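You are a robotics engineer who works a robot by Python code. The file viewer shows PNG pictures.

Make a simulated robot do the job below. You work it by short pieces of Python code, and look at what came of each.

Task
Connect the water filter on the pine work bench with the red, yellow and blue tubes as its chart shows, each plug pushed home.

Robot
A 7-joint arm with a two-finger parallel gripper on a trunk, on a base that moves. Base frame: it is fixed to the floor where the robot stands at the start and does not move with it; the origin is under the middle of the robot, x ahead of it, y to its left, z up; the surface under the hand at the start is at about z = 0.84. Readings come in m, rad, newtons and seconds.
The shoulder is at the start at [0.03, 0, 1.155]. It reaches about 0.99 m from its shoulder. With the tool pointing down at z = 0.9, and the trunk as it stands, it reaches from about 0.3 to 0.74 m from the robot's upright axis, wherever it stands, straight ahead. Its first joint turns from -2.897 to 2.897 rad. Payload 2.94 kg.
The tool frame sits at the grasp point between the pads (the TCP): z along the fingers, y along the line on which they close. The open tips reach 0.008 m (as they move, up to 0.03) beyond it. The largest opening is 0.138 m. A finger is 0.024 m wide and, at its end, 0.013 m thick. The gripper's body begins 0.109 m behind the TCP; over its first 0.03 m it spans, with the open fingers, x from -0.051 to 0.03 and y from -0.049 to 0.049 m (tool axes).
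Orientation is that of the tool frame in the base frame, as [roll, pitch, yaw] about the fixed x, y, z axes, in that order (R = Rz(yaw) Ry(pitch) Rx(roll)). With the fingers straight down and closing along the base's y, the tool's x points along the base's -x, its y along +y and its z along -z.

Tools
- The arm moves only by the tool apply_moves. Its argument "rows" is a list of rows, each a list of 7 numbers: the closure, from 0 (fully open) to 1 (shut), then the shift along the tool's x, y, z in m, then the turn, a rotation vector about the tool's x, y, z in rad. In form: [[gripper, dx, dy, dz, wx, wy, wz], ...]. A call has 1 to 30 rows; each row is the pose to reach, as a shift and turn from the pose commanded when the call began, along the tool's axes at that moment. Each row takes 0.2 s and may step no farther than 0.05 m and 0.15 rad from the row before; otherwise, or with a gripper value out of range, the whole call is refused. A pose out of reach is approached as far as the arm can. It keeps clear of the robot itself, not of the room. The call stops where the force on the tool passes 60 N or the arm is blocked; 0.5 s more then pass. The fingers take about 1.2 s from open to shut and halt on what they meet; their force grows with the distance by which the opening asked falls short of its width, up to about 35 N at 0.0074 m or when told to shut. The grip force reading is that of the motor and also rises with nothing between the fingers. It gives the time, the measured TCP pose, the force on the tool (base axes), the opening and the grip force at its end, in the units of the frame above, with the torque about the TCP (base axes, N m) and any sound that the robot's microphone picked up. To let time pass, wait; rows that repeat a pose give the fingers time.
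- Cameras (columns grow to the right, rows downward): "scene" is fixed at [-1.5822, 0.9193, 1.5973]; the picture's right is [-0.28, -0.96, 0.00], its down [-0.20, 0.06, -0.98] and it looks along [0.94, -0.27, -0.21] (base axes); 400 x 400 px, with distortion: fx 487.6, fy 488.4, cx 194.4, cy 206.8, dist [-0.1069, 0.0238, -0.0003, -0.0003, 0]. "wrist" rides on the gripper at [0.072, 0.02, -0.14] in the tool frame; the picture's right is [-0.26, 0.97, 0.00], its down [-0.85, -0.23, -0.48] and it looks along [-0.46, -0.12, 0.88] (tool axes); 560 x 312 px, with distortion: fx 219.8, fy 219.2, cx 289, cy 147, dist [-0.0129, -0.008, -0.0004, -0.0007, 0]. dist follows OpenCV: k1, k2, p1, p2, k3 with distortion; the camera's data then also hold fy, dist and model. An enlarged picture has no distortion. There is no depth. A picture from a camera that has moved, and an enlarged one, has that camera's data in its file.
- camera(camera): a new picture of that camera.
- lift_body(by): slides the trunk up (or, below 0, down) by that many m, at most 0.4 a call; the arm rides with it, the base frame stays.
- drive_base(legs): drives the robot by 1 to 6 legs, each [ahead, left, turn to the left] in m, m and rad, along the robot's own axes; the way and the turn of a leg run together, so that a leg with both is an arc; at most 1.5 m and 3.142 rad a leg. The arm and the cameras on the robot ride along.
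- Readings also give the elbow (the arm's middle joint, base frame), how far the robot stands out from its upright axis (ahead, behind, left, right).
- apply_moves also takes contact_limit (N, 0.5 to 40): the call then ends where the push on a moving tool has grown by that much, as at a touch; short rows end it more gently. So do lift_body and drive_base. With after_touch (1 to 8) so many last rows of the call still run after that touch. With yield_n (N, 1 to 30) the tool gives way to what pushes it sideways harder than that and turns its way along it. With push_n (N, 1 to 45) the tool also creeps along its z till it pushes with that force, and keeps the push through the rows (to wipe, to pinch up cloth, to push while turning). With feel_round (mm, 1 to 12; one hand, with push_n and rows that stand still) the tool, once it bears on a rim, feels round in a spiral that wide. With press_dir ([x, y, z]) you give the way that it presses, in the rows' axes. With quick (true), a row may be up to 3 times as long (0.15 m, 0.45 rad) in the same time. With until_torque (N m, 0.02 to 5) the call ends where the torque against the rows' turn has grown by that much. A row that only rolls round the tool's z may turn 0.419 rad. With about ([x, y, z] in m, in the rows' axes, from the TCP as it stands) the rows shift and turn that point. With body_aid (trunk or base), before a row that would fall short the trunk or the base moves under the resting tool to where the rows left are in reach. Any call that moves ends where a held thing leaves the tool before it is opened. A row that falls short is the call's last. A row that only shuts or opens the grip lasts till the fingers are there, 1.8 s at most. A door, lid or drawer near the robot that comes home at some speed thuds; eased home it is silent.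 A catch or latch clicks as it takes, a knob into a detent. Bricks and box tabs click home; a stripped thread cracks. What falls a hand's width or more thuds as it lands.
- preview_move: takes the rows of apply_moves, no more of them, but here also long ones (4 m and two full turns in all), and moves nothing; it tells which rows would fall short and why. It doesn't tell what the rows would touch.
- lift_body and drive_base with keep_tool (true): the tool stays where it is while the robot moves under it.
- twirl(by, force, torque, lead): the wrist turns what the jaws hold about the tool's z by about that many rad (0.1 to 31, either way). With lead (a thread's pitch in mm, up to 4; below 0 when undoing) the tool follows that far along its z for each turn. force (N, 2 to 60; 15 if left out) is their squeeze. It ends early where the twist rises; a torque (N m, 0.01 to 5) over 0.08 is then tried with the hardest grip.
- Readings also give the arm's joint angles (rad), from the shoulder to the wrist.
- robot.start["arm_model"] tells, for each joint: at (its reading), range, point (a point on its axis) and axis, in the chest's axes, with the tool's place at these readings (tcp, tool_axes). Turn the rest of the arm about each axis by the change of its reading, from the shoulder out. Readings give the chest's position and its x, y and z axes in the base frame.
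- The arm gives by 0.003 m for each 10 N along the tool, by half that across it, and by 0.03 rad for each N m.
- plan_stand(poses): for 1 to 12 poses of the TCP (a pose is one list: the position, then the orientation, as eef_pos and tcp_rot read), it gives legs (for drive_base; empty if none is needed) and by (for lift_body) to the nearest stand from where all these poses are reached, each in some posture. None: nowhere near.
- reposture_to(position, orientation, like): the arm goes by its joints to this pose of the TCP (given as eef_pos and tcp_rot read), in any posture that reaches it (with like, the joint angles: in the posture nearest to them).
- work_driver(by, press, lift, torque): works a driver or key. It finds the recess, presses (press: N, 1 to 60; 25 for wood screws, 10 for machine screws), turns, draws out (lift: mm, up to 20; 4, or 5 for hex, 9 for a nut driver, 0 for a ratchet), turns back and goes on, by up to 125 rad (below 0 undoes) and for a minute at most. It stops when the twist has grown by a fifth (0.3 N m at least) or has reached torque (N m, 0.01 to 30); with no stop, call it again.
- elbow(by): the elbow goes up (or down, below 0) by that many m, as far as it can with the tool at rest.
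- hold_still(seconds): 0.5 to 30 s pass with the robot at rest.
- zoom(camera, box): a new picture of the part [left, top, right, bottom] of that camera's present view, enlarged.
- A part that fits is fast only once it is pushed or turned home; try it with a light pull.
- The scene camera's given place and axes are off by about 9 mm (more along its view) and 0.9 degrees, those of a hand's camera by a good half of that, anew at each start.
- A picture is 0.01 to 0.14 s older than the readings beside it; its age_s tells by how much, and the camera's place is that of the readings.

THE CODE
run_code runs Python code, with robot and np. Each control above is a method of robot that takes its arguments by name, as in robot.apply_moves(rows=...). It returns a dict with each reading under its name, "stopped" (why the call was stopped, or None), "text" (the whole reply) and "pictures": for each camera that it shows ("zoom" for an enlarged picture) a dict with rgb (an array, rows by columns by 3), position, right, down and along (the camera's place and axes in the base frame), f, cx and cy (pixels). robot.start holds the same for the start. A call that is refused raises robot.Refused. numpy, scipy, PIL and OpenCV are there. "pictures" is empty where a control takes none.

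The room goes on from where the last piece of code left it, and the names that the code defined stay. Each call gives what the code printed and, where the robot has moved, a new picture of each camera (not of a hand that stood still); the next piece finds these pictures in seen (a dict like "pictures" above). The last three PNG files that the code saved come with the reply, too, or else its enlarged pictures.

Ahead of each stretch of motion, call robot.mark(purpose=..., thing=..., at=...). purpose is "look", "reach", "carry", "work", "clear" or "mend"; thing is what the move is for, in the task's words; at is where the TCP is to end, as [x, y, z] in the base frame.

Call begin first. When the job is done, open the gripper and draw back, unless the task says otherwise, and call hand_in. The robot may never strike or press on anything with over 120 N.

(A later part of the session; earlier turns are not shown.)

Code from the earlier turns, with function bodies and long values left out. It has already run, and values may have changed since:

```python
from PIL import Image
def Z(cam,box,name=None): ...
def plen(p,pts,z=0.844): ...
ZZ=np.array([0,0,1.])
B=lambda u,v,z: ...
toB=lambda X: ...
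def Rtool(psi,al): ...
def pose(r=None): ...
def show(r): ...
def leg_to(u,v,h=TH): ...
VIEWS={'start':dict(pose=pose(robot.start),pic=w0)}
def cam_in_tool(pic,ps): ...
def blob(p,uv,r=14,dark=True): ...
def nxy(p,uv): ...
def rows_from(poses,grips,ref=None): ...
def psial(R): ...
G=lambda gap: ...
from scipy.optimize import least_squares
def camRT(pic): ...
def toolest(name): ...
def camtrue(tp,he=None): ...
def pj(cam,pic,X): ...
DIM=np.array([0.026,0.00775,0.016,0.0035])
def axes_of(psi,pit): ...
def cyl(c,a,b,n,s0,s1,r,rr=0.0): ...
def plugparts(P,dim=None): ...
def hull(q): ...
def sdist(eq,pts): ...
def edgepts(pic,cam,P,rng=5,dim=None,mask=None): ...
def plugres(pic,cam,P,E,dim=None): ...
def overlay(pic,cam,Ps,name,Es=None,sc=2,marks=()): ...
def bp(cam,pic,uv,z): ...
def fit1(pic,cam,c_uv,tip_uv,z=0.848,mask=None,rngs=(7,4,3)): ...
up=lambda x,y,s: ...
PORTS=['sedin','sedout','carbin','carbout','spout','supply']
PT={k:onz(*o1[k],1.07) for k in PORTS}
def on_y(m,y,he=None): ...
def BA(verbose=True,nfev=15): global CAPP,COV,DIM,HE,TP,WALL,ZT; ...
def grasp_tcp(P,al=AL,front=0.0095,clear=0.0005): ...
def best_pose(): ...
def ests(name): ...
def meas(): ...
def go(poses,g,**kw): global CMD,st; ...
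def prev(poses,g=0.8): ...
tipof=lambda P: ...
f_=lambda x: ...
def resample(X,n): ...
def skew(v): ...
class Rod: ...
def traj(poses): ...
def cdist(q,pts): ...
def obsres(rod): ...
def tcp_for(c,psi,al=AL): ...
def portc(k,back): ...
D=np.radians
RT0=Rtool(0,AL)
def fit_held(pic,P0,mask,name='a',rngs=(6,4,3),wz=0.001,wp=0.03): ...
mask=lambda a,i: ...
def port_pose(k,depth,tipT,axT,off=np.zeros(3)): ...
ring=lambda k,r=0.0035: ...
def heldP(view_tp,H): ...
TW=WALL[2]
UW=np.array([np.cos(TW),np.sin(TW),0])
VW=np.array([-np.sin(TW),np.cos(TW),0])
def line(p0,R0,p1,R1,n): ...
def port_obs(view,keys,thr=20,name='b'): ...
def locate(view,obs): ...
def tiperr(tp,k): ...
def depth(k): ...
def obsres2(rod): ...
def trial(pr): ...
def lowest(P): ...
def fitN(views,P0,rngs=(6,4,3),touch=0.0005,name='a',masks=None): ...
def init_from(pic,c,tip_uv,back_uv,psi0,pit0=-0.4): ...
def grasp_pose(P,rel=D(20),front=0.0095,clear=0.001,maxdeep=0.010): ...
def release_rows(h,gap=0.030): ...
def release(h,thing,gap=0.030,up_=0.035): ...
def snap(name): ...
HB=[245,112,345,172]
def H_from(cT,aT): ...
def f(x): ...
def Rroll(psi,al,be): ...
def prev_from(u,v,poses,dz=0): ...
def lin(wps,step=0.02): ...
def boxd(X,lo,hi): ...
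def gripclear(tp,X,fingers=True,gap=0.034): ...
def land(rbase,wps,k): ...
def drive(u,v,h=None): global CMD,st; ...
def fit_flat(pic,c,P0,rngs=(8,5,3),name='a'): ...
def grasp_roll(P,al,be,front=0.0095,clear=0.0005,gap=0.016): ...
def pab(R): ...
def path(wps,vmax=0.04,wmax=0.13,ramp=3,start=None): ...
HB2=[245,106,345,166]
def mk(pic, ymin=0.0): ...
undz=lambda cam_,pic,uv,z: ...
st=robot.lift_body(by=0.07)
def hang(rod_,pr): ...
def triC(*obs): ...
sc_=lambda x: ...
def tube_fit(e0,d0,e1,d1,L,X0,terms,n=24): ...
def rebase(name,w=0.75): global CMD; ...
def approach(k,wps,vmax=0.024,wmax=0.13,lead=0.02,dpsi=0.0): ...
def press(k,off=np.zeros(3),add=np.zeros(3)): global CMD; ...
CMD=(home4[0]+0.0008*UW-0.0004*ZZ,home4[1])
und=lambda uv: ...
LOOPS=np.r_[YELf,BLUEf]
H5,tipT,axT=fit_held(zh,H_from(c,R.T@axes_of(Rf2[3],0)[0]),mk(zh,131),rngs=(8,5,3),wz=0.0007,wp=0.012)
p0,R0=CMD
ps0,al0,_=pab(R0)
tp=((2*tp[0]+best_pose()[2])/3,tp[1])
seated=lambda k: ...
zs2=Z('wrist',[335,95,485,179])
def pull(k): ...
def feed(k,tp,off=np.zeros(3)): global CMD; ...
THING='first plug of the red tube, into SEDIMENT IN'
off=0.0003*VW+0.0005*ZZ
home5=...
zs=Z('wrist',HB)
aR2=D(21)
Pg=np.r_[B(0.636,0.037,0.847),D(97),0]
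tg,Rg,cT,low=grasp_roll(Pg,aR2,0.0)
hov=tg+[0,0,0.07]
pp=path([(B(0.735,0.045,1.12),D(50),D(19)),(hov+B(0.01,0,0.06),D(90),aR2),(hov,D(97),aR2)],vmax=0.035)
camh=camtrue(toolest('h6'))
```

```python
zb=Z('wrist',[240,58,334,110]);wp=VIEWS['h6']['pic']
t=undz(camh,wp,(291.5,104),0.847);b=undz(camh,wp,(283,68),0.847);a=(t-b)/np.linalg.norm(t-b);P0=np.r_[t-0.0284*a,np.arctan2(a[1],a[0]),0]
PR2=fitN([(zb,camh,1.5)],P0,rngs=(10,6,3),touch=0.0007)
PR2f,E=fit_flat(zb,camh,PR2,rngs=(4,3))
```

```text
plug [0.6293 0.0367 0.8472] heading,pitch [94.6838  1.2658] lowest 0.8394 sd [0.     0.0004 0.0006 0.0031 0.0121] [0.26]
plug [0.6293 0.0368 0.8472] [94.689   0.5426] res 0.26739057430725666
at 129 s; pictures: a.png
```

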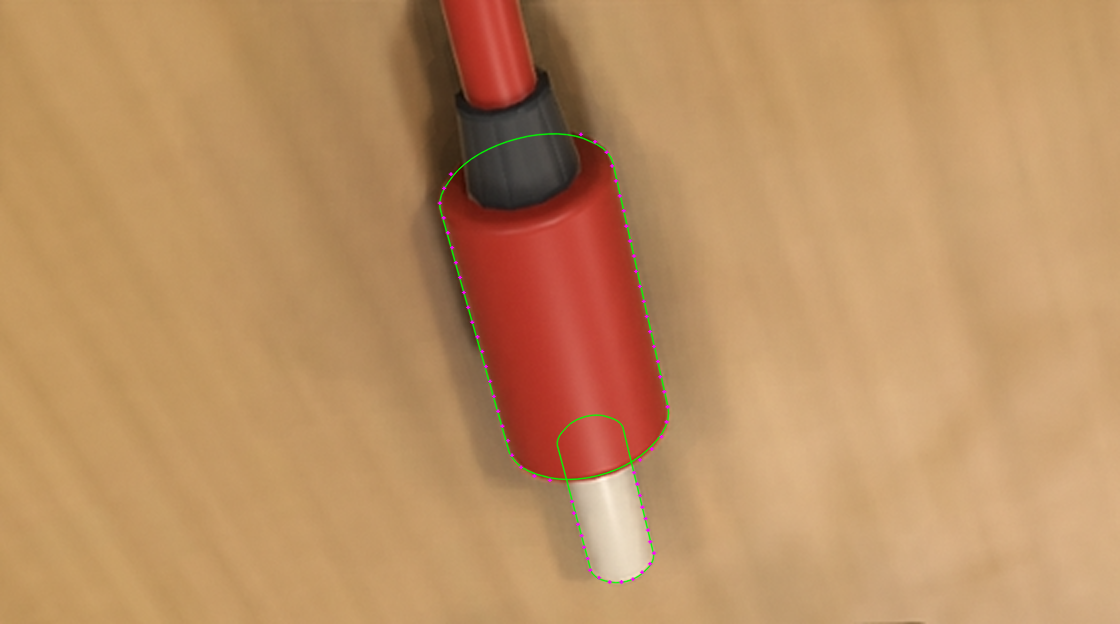

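```python
aR2=D(21);tg,Rg,cT0,low=grasp_roll(PR2f,aR2,0.0,front=0.009);print(toB(tg),cT0)
robot.mark(purpose='reach',thing='second plug of the red tube',at=list(map(float,tg)))
pp=path([(tg+[0,0,0.03],PR2f[3],aR2),(tg+[0,0,0.003],PR2f[3],aR2)],vmax=0.02,ramp=3)
r=go(pp+[pp[-1]],G(0.030));snap('g6')
zg=Z('wrist',HB2);camg=camtrue(toolest('g6'));PR2b,E=fit_flat(zg,camg,PR2f,rngs=(12,6,3));overlay(zg,camg,[PR2b],'a',[E])
p,R=toolest('g6');cT=R.T@(PR2b[:3]-p);print('in tool',cT,R.T@axes_of(*PR2b[3:])[0])
```

```text
[0.6275 0.0241 0.8722] [-0.0031  0.      0.028 ]
t 130.2 stopped None | pos [0.605  0.1613 0.8757] uvz [0.6257 0.0233 0.8757] rot [3.142, 0.372, -1.482] 
  F [0.0, -0.9, -0.4] T [0.01, 0.04, 0.0] gap 0.0298 grip 0.0 
  q [0.696, 0.991, 0.246, 1.569, 0.197, 0.756, -2.135] base [0.0682, 0.2165, 0.226] trunk [-0.445, 0.009]
  meas-aim uvz [-0.0007 -0.0003  0.0003] rot [0.0055 0.0001 0.0068]
read [0.6257 0.0233 0.8757] cam [0.6291 0.0225 0.8749] fk [0.628  0.0243 0.8752]
plug [0.6285 0.0366 0.8468] [94.6564  0.3407] res 0.5141645711923459
in tool [-0.0025  0.0007  0.0315] [-0.9341 -0.009   0.357 ]
at 130 s; pictures: scene, wrist, a.png
```

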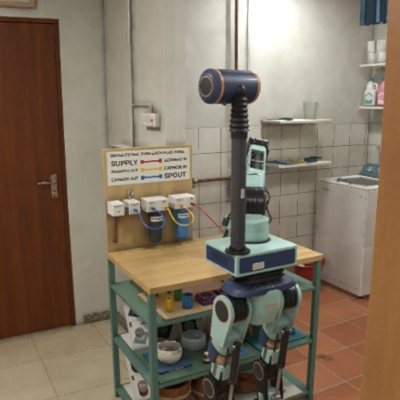

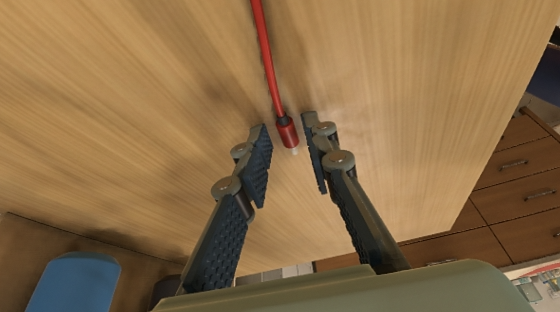

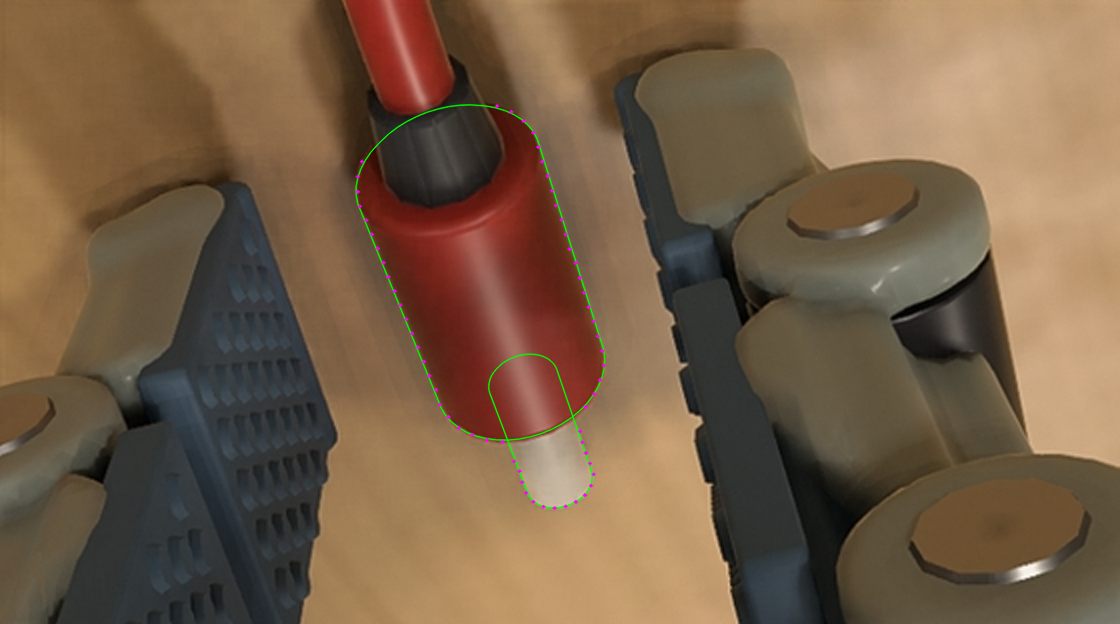

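```python
p,R=CMD;d=R@np.array([0.0007,0.0005,0.0038])
r=go([(p+0.8*d,R),(p+d,R),(p+d,R)],[G(0.024),1,1]);snap('g6c')
zh=Z('wrist',HB2);p,R=toolest('g6c');c=R.T@(PR2b[:3]-p);c[1]=0;print(c,R.T@axes_of(*PR2b[3:])[0])
H6,tipT,axT=fit_held(zh,H_from(c,R.T@axes_of(*PR2b[3:])[0]),mk(zh,131),rngs=(8,5,3),wz=0.0007,wp=0.012);PIN_T=RT0.T@H6[:3]
p0,R0=CMD;ps0,al0,_=pab(R0)
pp=approach('supply',[(p0+B(0,0.012,0.035),ps0,al0),(B(0.625,0.26,0.97),D(85),al0),(B(0.69,0.43,1.06),D(50),al0)],vmax=0.04,lead=0.035,dpsi=0.12);print(len(pp));prev(pp+[port_pose('supply',0.025,tipT,axT)[:2]],1)
for q in pp[::2]: print(toB(q[0]).round(3),np.degrees(pab(q[1])[0]).round(),gripclear(q,LOOPS,gap=0.015))
```

```text
t 131.1 stopped None | pos [0.6061 0.1618 0.8726] uvz [0.6269 0.0235 0.8726] rot [-3.141, 0.371, -1.491] 
  F [0.1, -0.3, 1.9] T [0.01, -0.01, -0.02] gap 0.0147 grip 34.9 
  q [0.698, 0.993, 0.246, 1.576, 0.201, 0.744, -2.133] base [0.0682, 0.2165, 0.226] trunk [-0.445, 0.009]
  meas-aim uvz [-0.0002 -0.0008  0.0013] rot [ 0.0045 -0.0002 -0.0023]
read [0.6269 0.0235 0.8726] cam [0.6266 0.0237 0.873 ] fk [0.6269 0.0246 0.8728]
[-0.0028  0.      0.029 ] [-0.9341  0.002   0.3571]
held: centre [-0.0032  0.0001  0.0289] yaw,pitch [-0.1498 -0.5512] tip [-0.0298  0.      0.0389] res 0.2507636804142237
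25
every row is in reach
[0.627 0.028 0.884] 95.0 {'body': 0.111, 'cam': 0.209, 'wrist': 0.152, 'fing': 0.15}
[0.625 0.071 0.927] 94.0 {'body': 0.08, 'cam': 0.175, 'wrist': 0.142, 'fing': 0.105}
[0.62  0.146 0.944] 91.0 {'body': 0.068, 'cam': 0.138, 'wrist': 0.134, 'fing': 0.069}
[0.62  0.222 0.959] 88.0 {'body': 0.075, 'cam': 0.129, 'wrist': 0.137, 'fing': 0.073}
[0.634 0.293 0.984] 81.0 {'body': 0.086, 'cam': 0.142, 'wrist': 0.157, 'fing': 0.05}
[0.656 0.359 1.018] 70.0 {'body': 0.102, 'cam': 0.144, 'wrist': 0.178, 'fing': 0.024}
[0.681 0.415 1.05 ] 55.0 {'body': 0.132, 'cam': 0.17, 'wrist': 0.206, 'fing': 0.037}
[0.712 0.447 1.075] 41.0 {'body': 0.152, 'cam': 0.191, 'wrist': 0.23, 'fing': 0.051}
[0.764 0.46  1.093] 27.0 {'body': 0.152, 'cam': 0.191, 'wrist': 0.231, 'fing': 0.051}
[0.818 0.464 1.096] 15.0 {'body': 0.14, 'cam': 0.176, 'wrist': 0.22, 'fing': 0.046}
[0.836 0.463 1.096] 12.0 {'body': 0.135, 'cam': 0.17, 'wrist': 0.215, 'fing': 0.046}
[0.841 0.463 1.096] 12.0 {'body': 0.133, 'cam': 0.168, 'wrist': 0.213, 'fing': 0.046}
[0.842 0.463 1.096] 12.0 {'body': 0.133, 'cam': 0.168, 'wrist': 0.213, 'fing': 0.046}
at 131 s; pictures: scene, wrist, a.png
```

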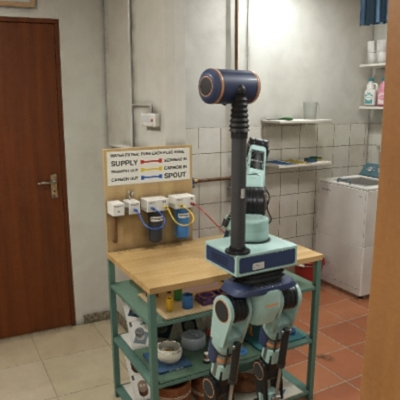

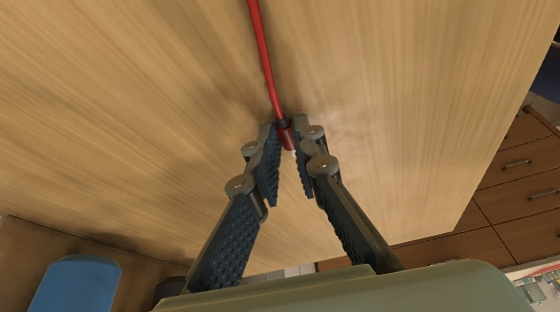

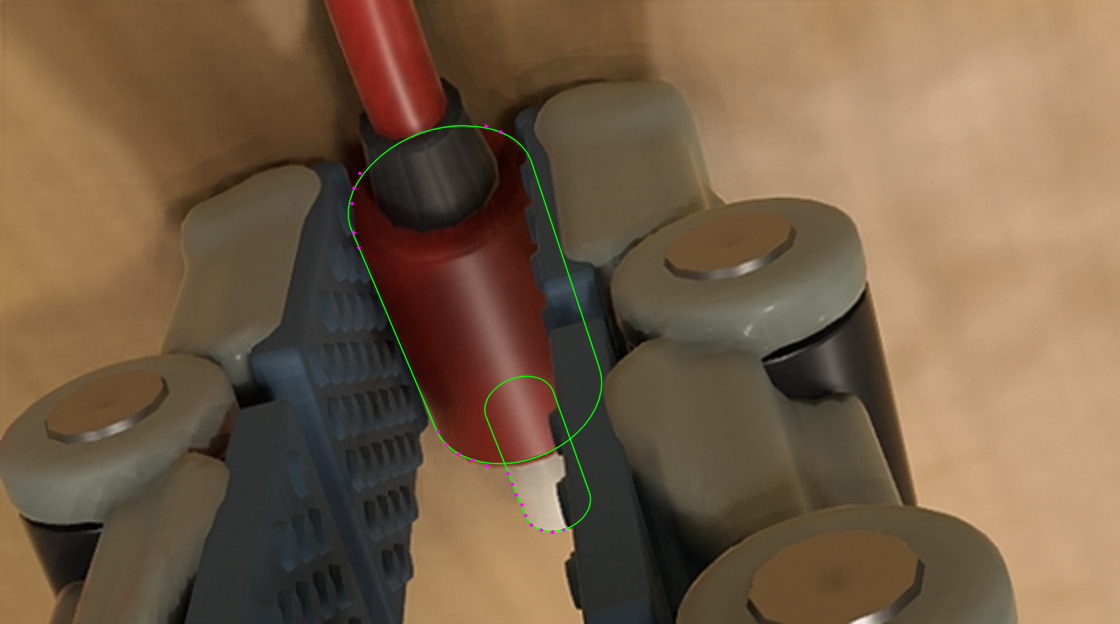

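```python
pp=approach('supply',[(p0+B(0,0.012,0.035),ps0,al0),(B(0.615,0.28,0.97),D(83),al0),(B(0.68,0.445,1.06),D(48),al0)],vmax=0.04,lead=0.035,dpsi=0.12)
print(len(pp),min(min(gripclear(q,LOOPS,gap=0.015).values()) for q in pp),min(np.linalg.norm(LOOPS-(q[0]+q[1]@tipT),axis=1).min() for q in pp));prev(pp,1)
robot.mark(purpose='carry',thing='second plug of the red tube, to SUPPLY',at=list(map(float,pp[-1][0])))
r=go(pp,1.0)
snap('u1');tp=toolest('u1');tp=((2*tp[0]+best_pose()[2])/3,tp[1]);tiperr(tp,'supply')
zs=Z('wrist',HB);overlay(zs,camtrue(tp),[heldP(tp,H6)],'a',marks=ring('supply',0.0046))
zs2=Z('wrist',[100,135,250,219]);overlay(zs2,camtrue(tp),[seated('spout'),seated('carbout')],'b')
sc9=Z('scene',[100,175,220,295]);Image.fromarray(sc9['rgb']).resize((1000,1000),Image.LANCZOS).save('c.png')
```

```text
25 0.04 0.07939571360129076
every row is in reach
t 136.3 stopped None | pos [0.7149 0.6365 1.0958] uvz [0.8381 0.4623 1.0958] rot [-3.141, 0.365, -2.923] 
  F [-0.4, -0.4, 0.1] T [0.0, -0.01, 0.01] gap 0.0147 grip 34.8 
  q [-0.609, 0.967, -0.443, 0.913, 0.262, 0.977, 0.304] base [0.0682, 0.2165, 0.226] trunk [-0.445, 0.009]
  meas-aim uvz [-0.0034  0.0001 -0.0006] rot [ 0.0008 -0.0063  0.0035]
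read [0.8381 0.4623 1.0958] cam [0.841  0.4614 1.0954] fk [0.8382 0.464  1.0952]
tip to supply mm along, left, up [7.27 0.36 0.39] axis err 0.0005 0.0064
at 136 s; pictures: scene, wrist, a.png, b.png, c.png
```

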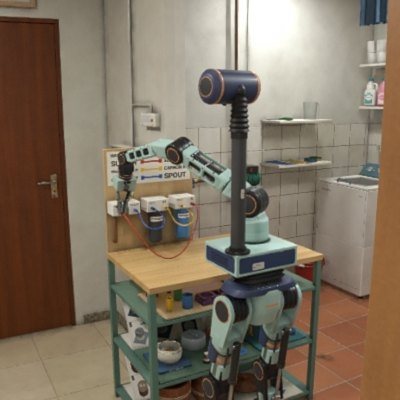

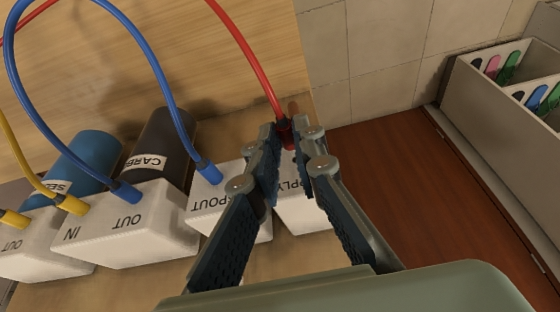

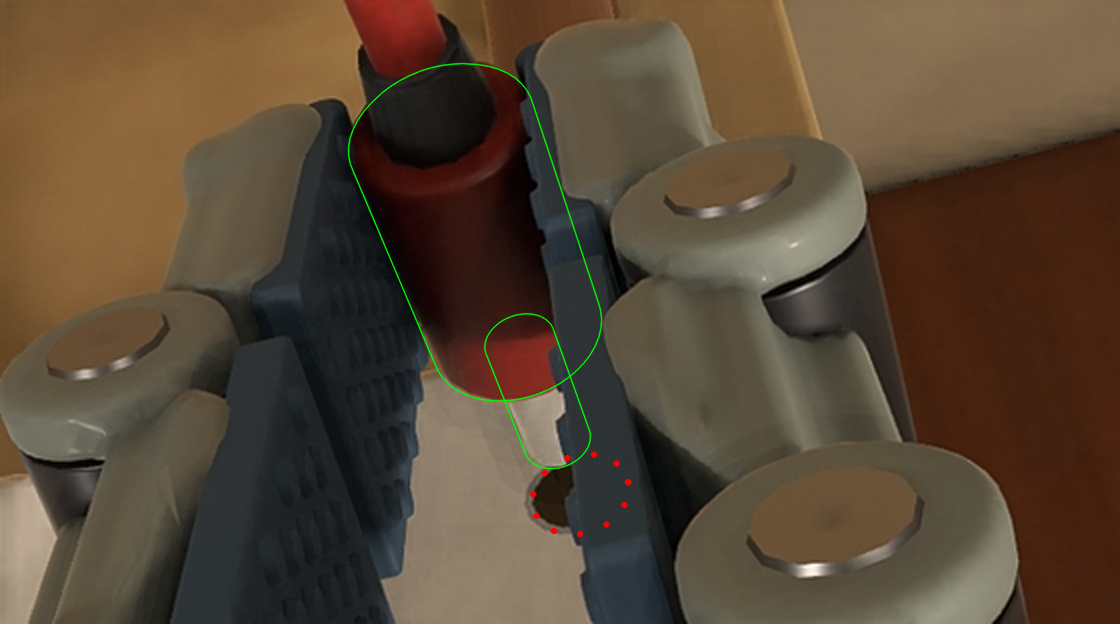

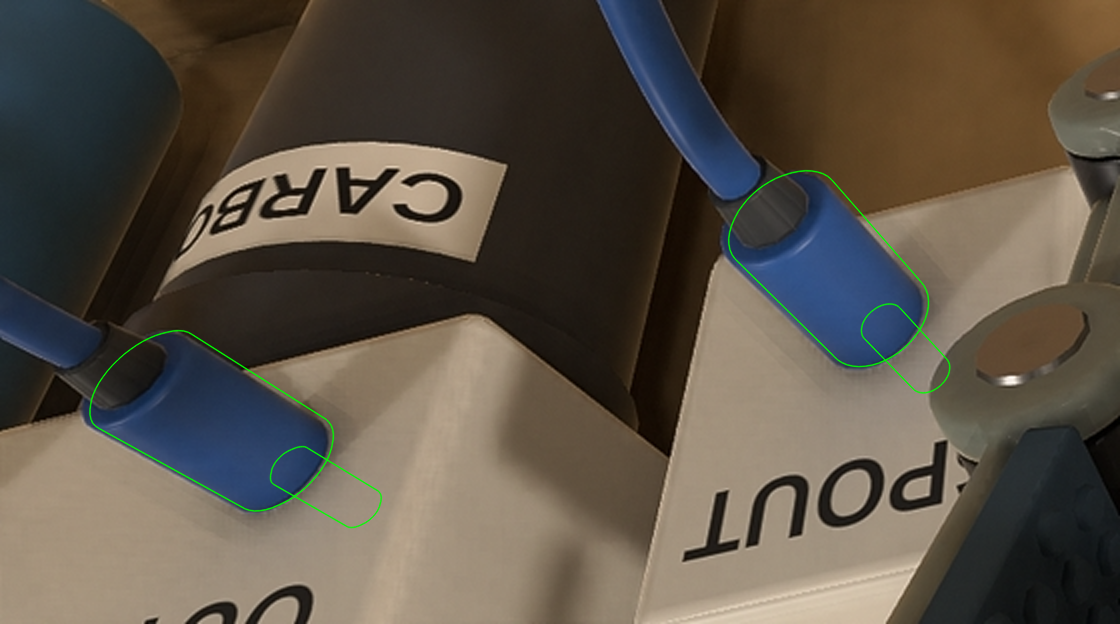

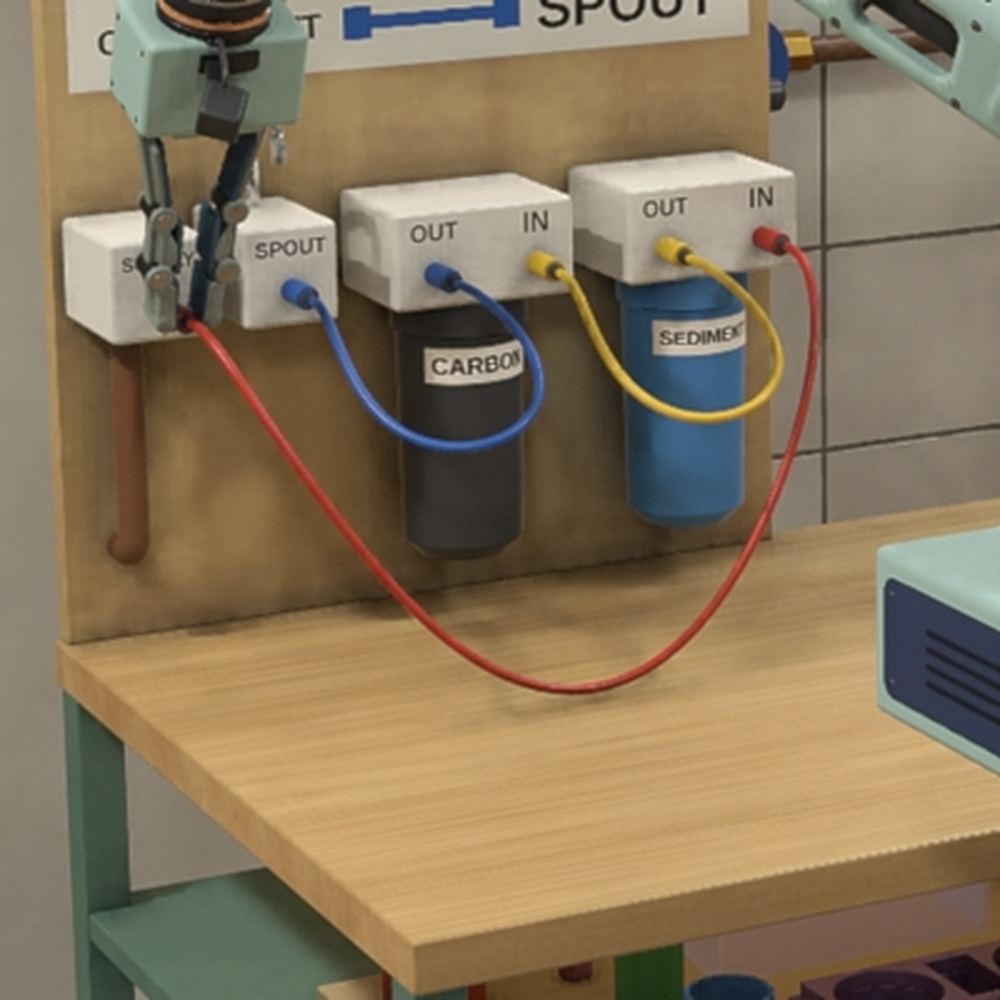

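```python
def pull(k):
    F=-float(np.array(st['force'])@UW);p,R=CMD;n=p-UW*F*0.00049
    r=go([(n+UW*s,R) for s in (0.003,-0.001,-0.0035,-0.0035,-0.0035)],1.0);tiperr(meas(),k);return (n,R)
THING='second plug of the red tube, into SUPPLY';off=-0.0004*VW+0.0004*ZZ
if feed('supply',tp,off):
    if press('supply',off): home6=pull('supply')
zs=Z('wrist',HB);Image.fromarray(zs['rgb']).resize((1120,624),Image.LANCZOS).save('a.png')
```

```text
t 138.7 stopped stopped in row 8: the force on the tool changed by as much as was asked; the commanded pose now lies on the row's line, as far along as the tool got | pos [0.7345 0.6411 1.0967] uvz [0.8583 0.4624 1.0967] rot [-3.136, 0.344, -2.928] 
  F [-0.3, 0.4, 0.0] T [-0.01, 0.04, -0.02] gap 0.0147 grip 34.6 
  q [-0.55, 1.065, -0.431, 0.702, 0.267, 1.1, 0.319] base [0.0683, 0.2166, 0.226] trunk [-0.444, 0.01]
  meas-aim uvz [-0.0054  0.0005  0.0001] rot [-0.0083  0.0132 -0.0032]
   ["stopped in row 8: the force on the tool changed by as much as was asked; the commanded pose now lies on the row's line, as far along as the tool got"]
tip to supply mm along, left, up [-10.75   0.2    0.09] axis err -0.0059 -0.0147
t 140.9 stopped None | pos [0.7386 0.6431 1.0973] uvz [0.8627 0.4635 1.0973] rot [-3.135, 0.338, -2.93] 
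  F [-13.7, -5.2, -1.2] T [-0.15, 0.33, -0.08] gap 0.0147 grip 34.9 
  q [-0.525, 1.11, -0.426, 0.607, 0.271, 1.152, 0.328] base [0.0682, 0.2165, 0.226] trunk [-0.444, 0.01]
  meas-aim uvz [-0.0071  0.0006  0.0005] rot [-0.0104  0.0189 -0.0055]
   ['heard: snap']
tip to supply mm along, left, up [-15.86   0.21  -0.09] axis err -0.0082 -0.0207
t 141.9 stopped None | pos [0.7385 0.6423 1.0957] uvz [0.8624 0.4627 1.0957] rot [-3.141, 0.359, -2.928] 
  F [5.0, 1.5, -2.6] T [0.01, -0.04, -0.01] gap 0.0147 grip 35.1 
  q [-0.552, 1.059, -0.431, 0.717, 0.264, 1.075, 0.319] base [0.0684, 0.2166, 0.226] trunk [-0.444, 0.01]
  meas-aim uvz [ 0.0026  0.0004 -0.0005] rot [-0.0005 -0.0004 -0.0015]
   ['mean force: [3.9, 1.45, -2.14]']
tip to supply mm along, left, up [-15.51   0.02   0.08] axis err -0.0041 0.0003
at 142 s; pictures: scene, wrist, a.png
```

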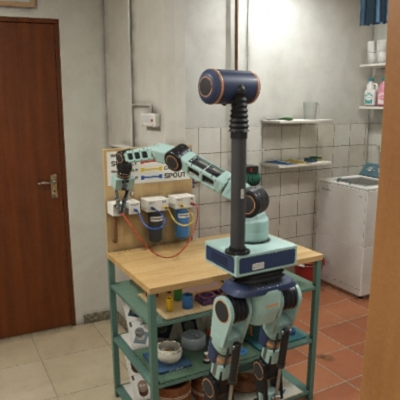

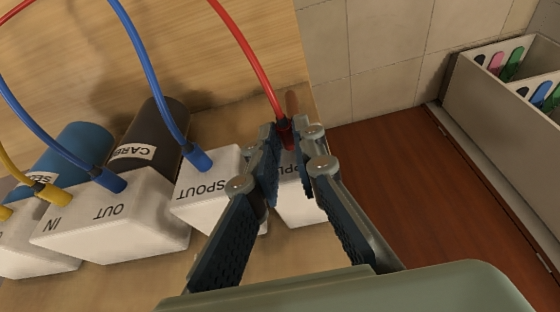

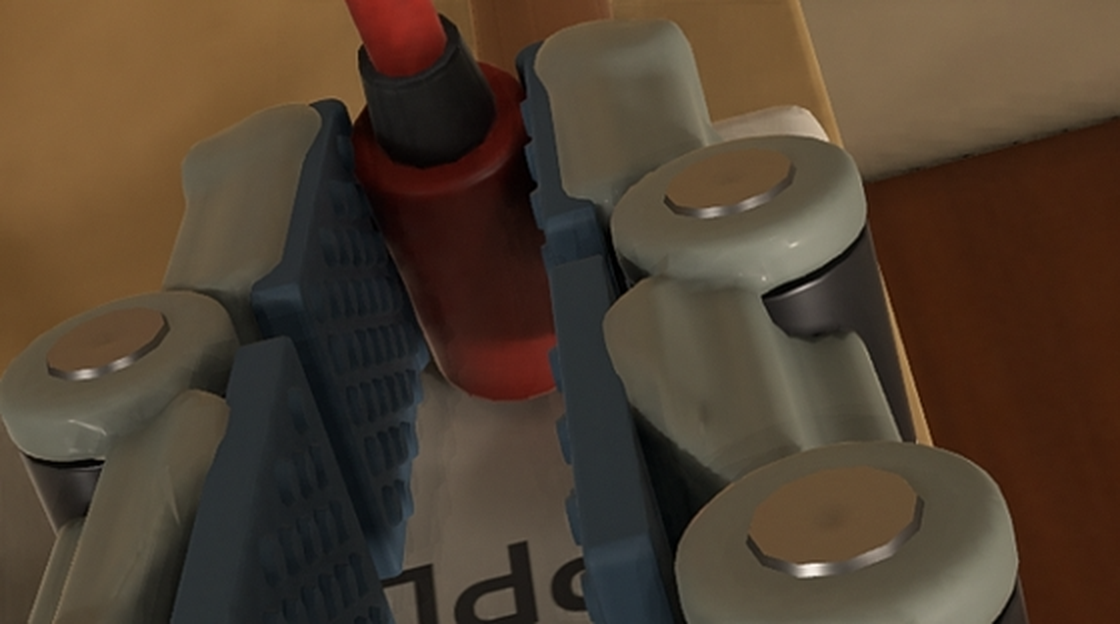

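```python
p,R=home6;al=pab(R)[1];e=B(0.62,0.36,1.24)
pp=path([(p-R[:,2]*0.04,TW,al),(e,TW,D(12))],start=home6,vmax=0.035,ramp=3);prev(pp)
gs=[G(0.03)*(1-np.clip((i-3)/(len(pp)-4),0,1)) for i in range(len(pp))]
robot.mark(purpose='clear',thing='second plug of the red tube',at=list(map(float,e)))
r=go([home6]*3+pp+[pp[-1]]*2,[1.0,G(0.03),G(0.03)]+gs+[0,0])
snap('end');c=camtrue(toolest('end'));q=pj(c,VIEWS['end']['pic'],np.array([PT[k] for k in PORTS]));print(q)
ims=[]
for ks in (PORTS[:2],PORTS[2:4],PORTS[4:]):
    m=pj(c,VIEWS['end']['pic'],np.array([PT[k]-0.01*UW for k in ks])).mean(0);x0=int(m[0]-55);y0=int(m[1]-31);z=Z('wrist',[x0,y0,x0+110,y0+62]);ims.append(z['rgb'])
    for k in ks:
        P=seated(k);E=edgepts(z,c,P,5)[0]
        f=least_squares(lambda x:plugres(z,c,P+np.r_[x[0]*UW+x[1]*VW,0,0],[E,E[:0]]),[0,0],loss='soft_l1',x_scale=1e-3);print(k,'offset from flush, mm (in, left)',(f.x*1000).round(1))
Image.fromarray(np.vstack(ims)).resize((840,1404),Image.LANCZOS).save('a.png')
sce=Z('scene',[95,140,215,265]);Image.fromarray(sce['rgb']).resize((1000,1000),Image.LANCZOS).save('b.png')
sce=Z('scene',[95,220,335,400]);Image.fromarray(sce['rgb']).resize((1000,1000),Image.LANCZOS).save('c.png')
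```

```text
every row is in reach
t 145.7 stopped None | pos [0.525  0.4899 1.2412] uvz [0.6205 0.3614 1.2412] rot [3.141, 0.205, -2.925] 
  F [-0.1, -0.3, 0.0] T [0.0, 0.03, 0.0] gap 0.1378 grip 0.1 
  q [-0.787, 0.225, -0.494, 1.641, 0.047, 1.107, 0.307] base [0.0682, 0.2165, 0.226] trunk [-0.444, 0.01]
  meas-aim uvz [0.0007 0.0007 0.0009] rot [-0.0004  0.0045  0.0018]
   ['mean force: [-0.15, -0.38, 0.02]']
read [0.6205 0.3614 1.2412] cam [0.6207 0.3608 1.2417] fk [0.6209 0.3601 1.2406]
[[186.3437 217.9168]
 [214.2331 211.6652]
 [252.2559 203.1278]
 [282.4466 196.3305]
 [325.4465 186.6831]
 [365.7217 177.6305]]
sedin offset from flush, mm (in, left) [0.1 0.1]
sedout offset from flush, mm (in, left) [-0.2  0.6]
carbin offset from flush, mm (in, left) [0.1 0.2]
carbout offset from flush, mm (in, left) [0.2 0.3]
spout offset from flush, mm (in, left) [0.7 0.3]
supply offset from flush, mm (in, left) [0.9 0.2]
at 146 s; pictures: scene, wrist, a.png, b.png, c.png
```

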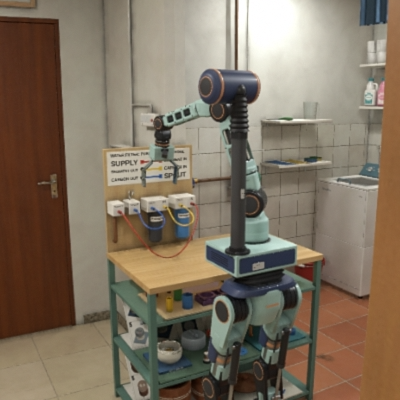

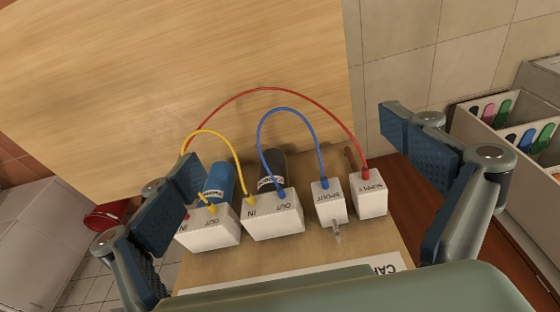

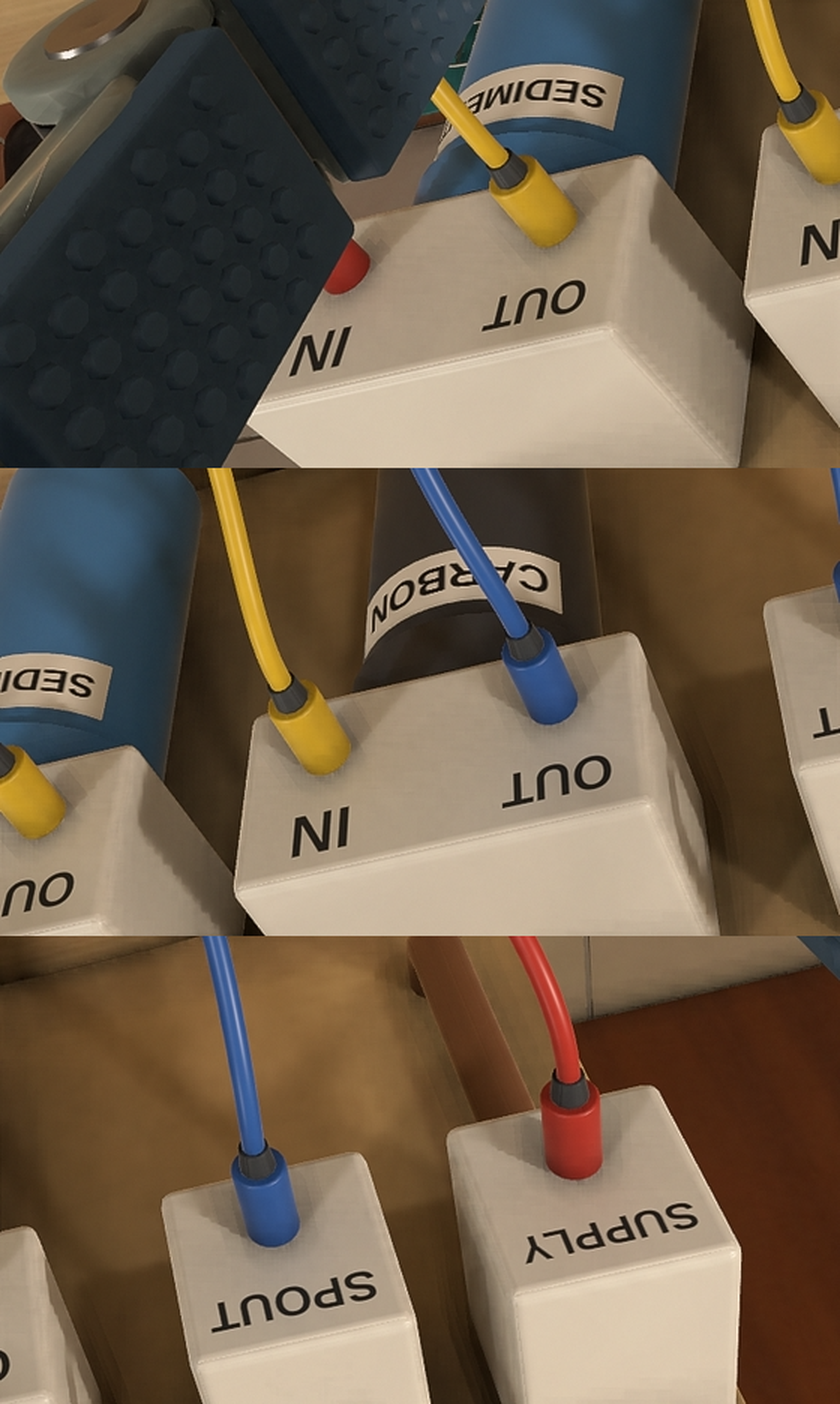

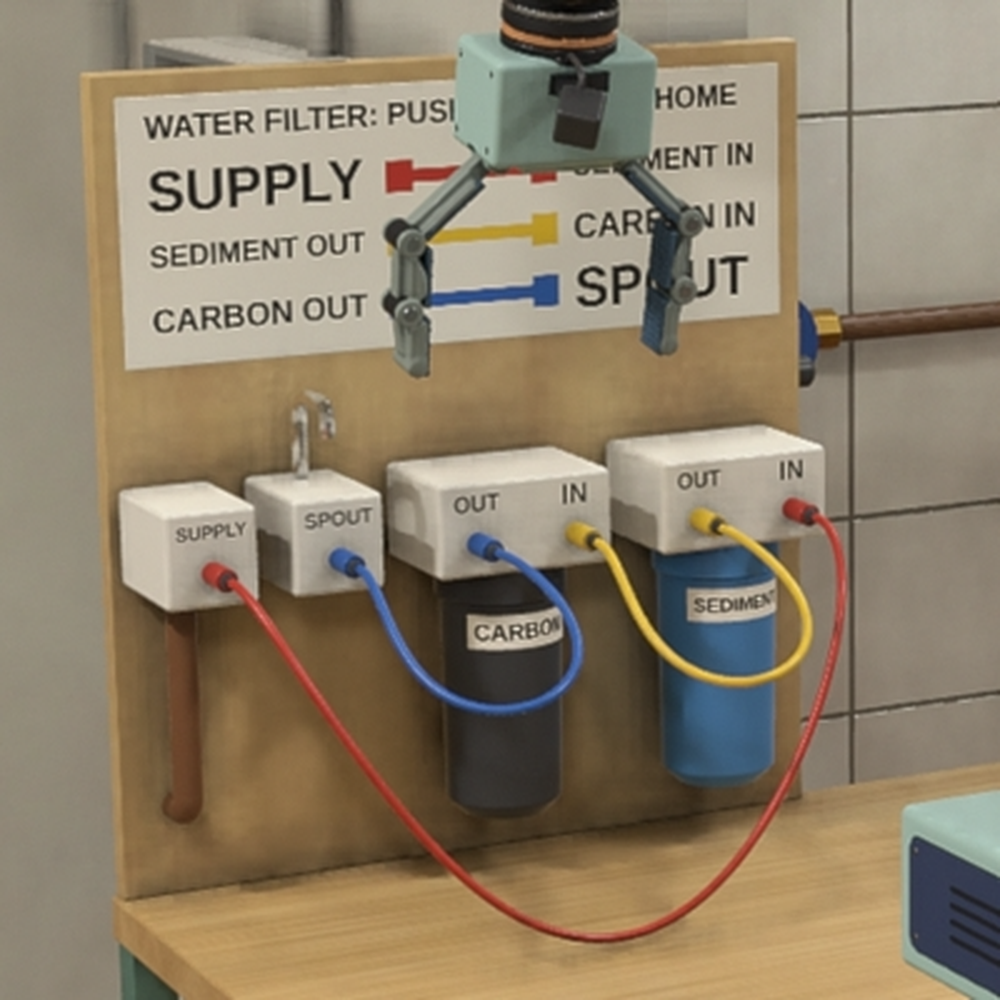

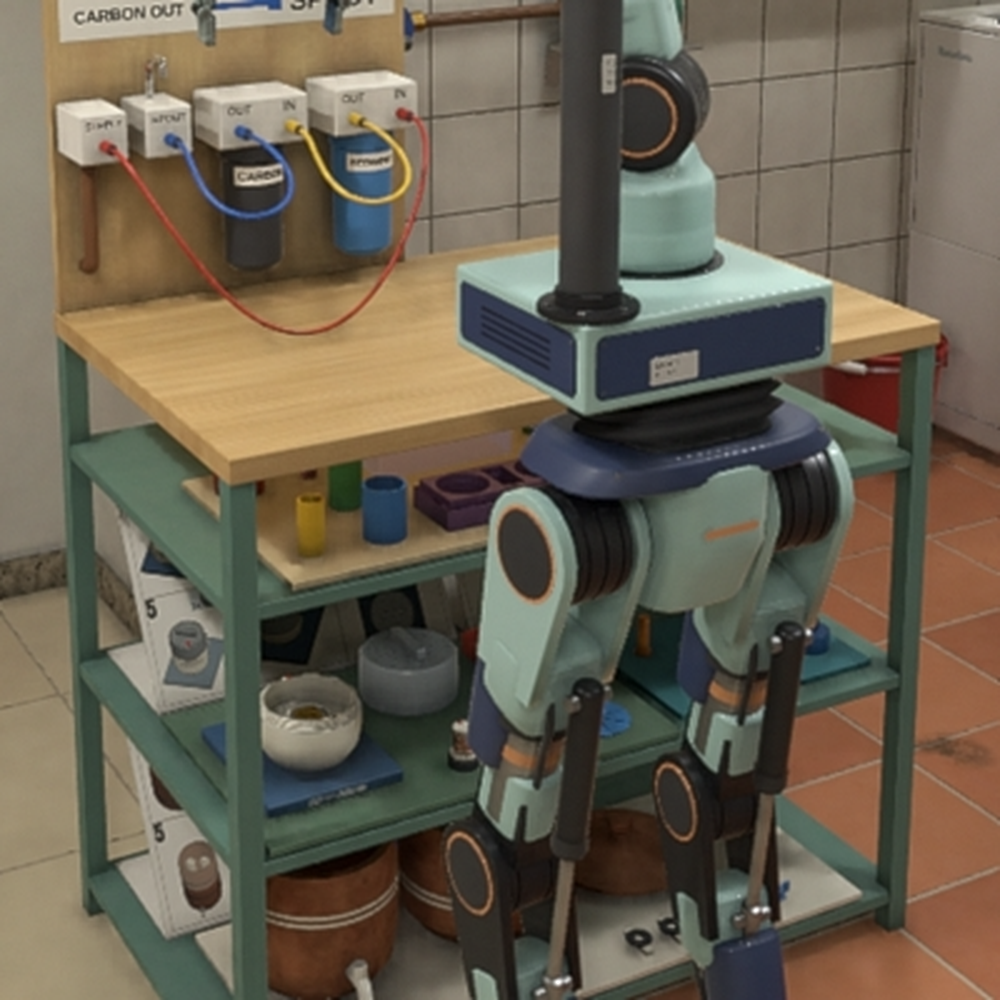

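Request:
hand_in()

```text
Handed in.
```

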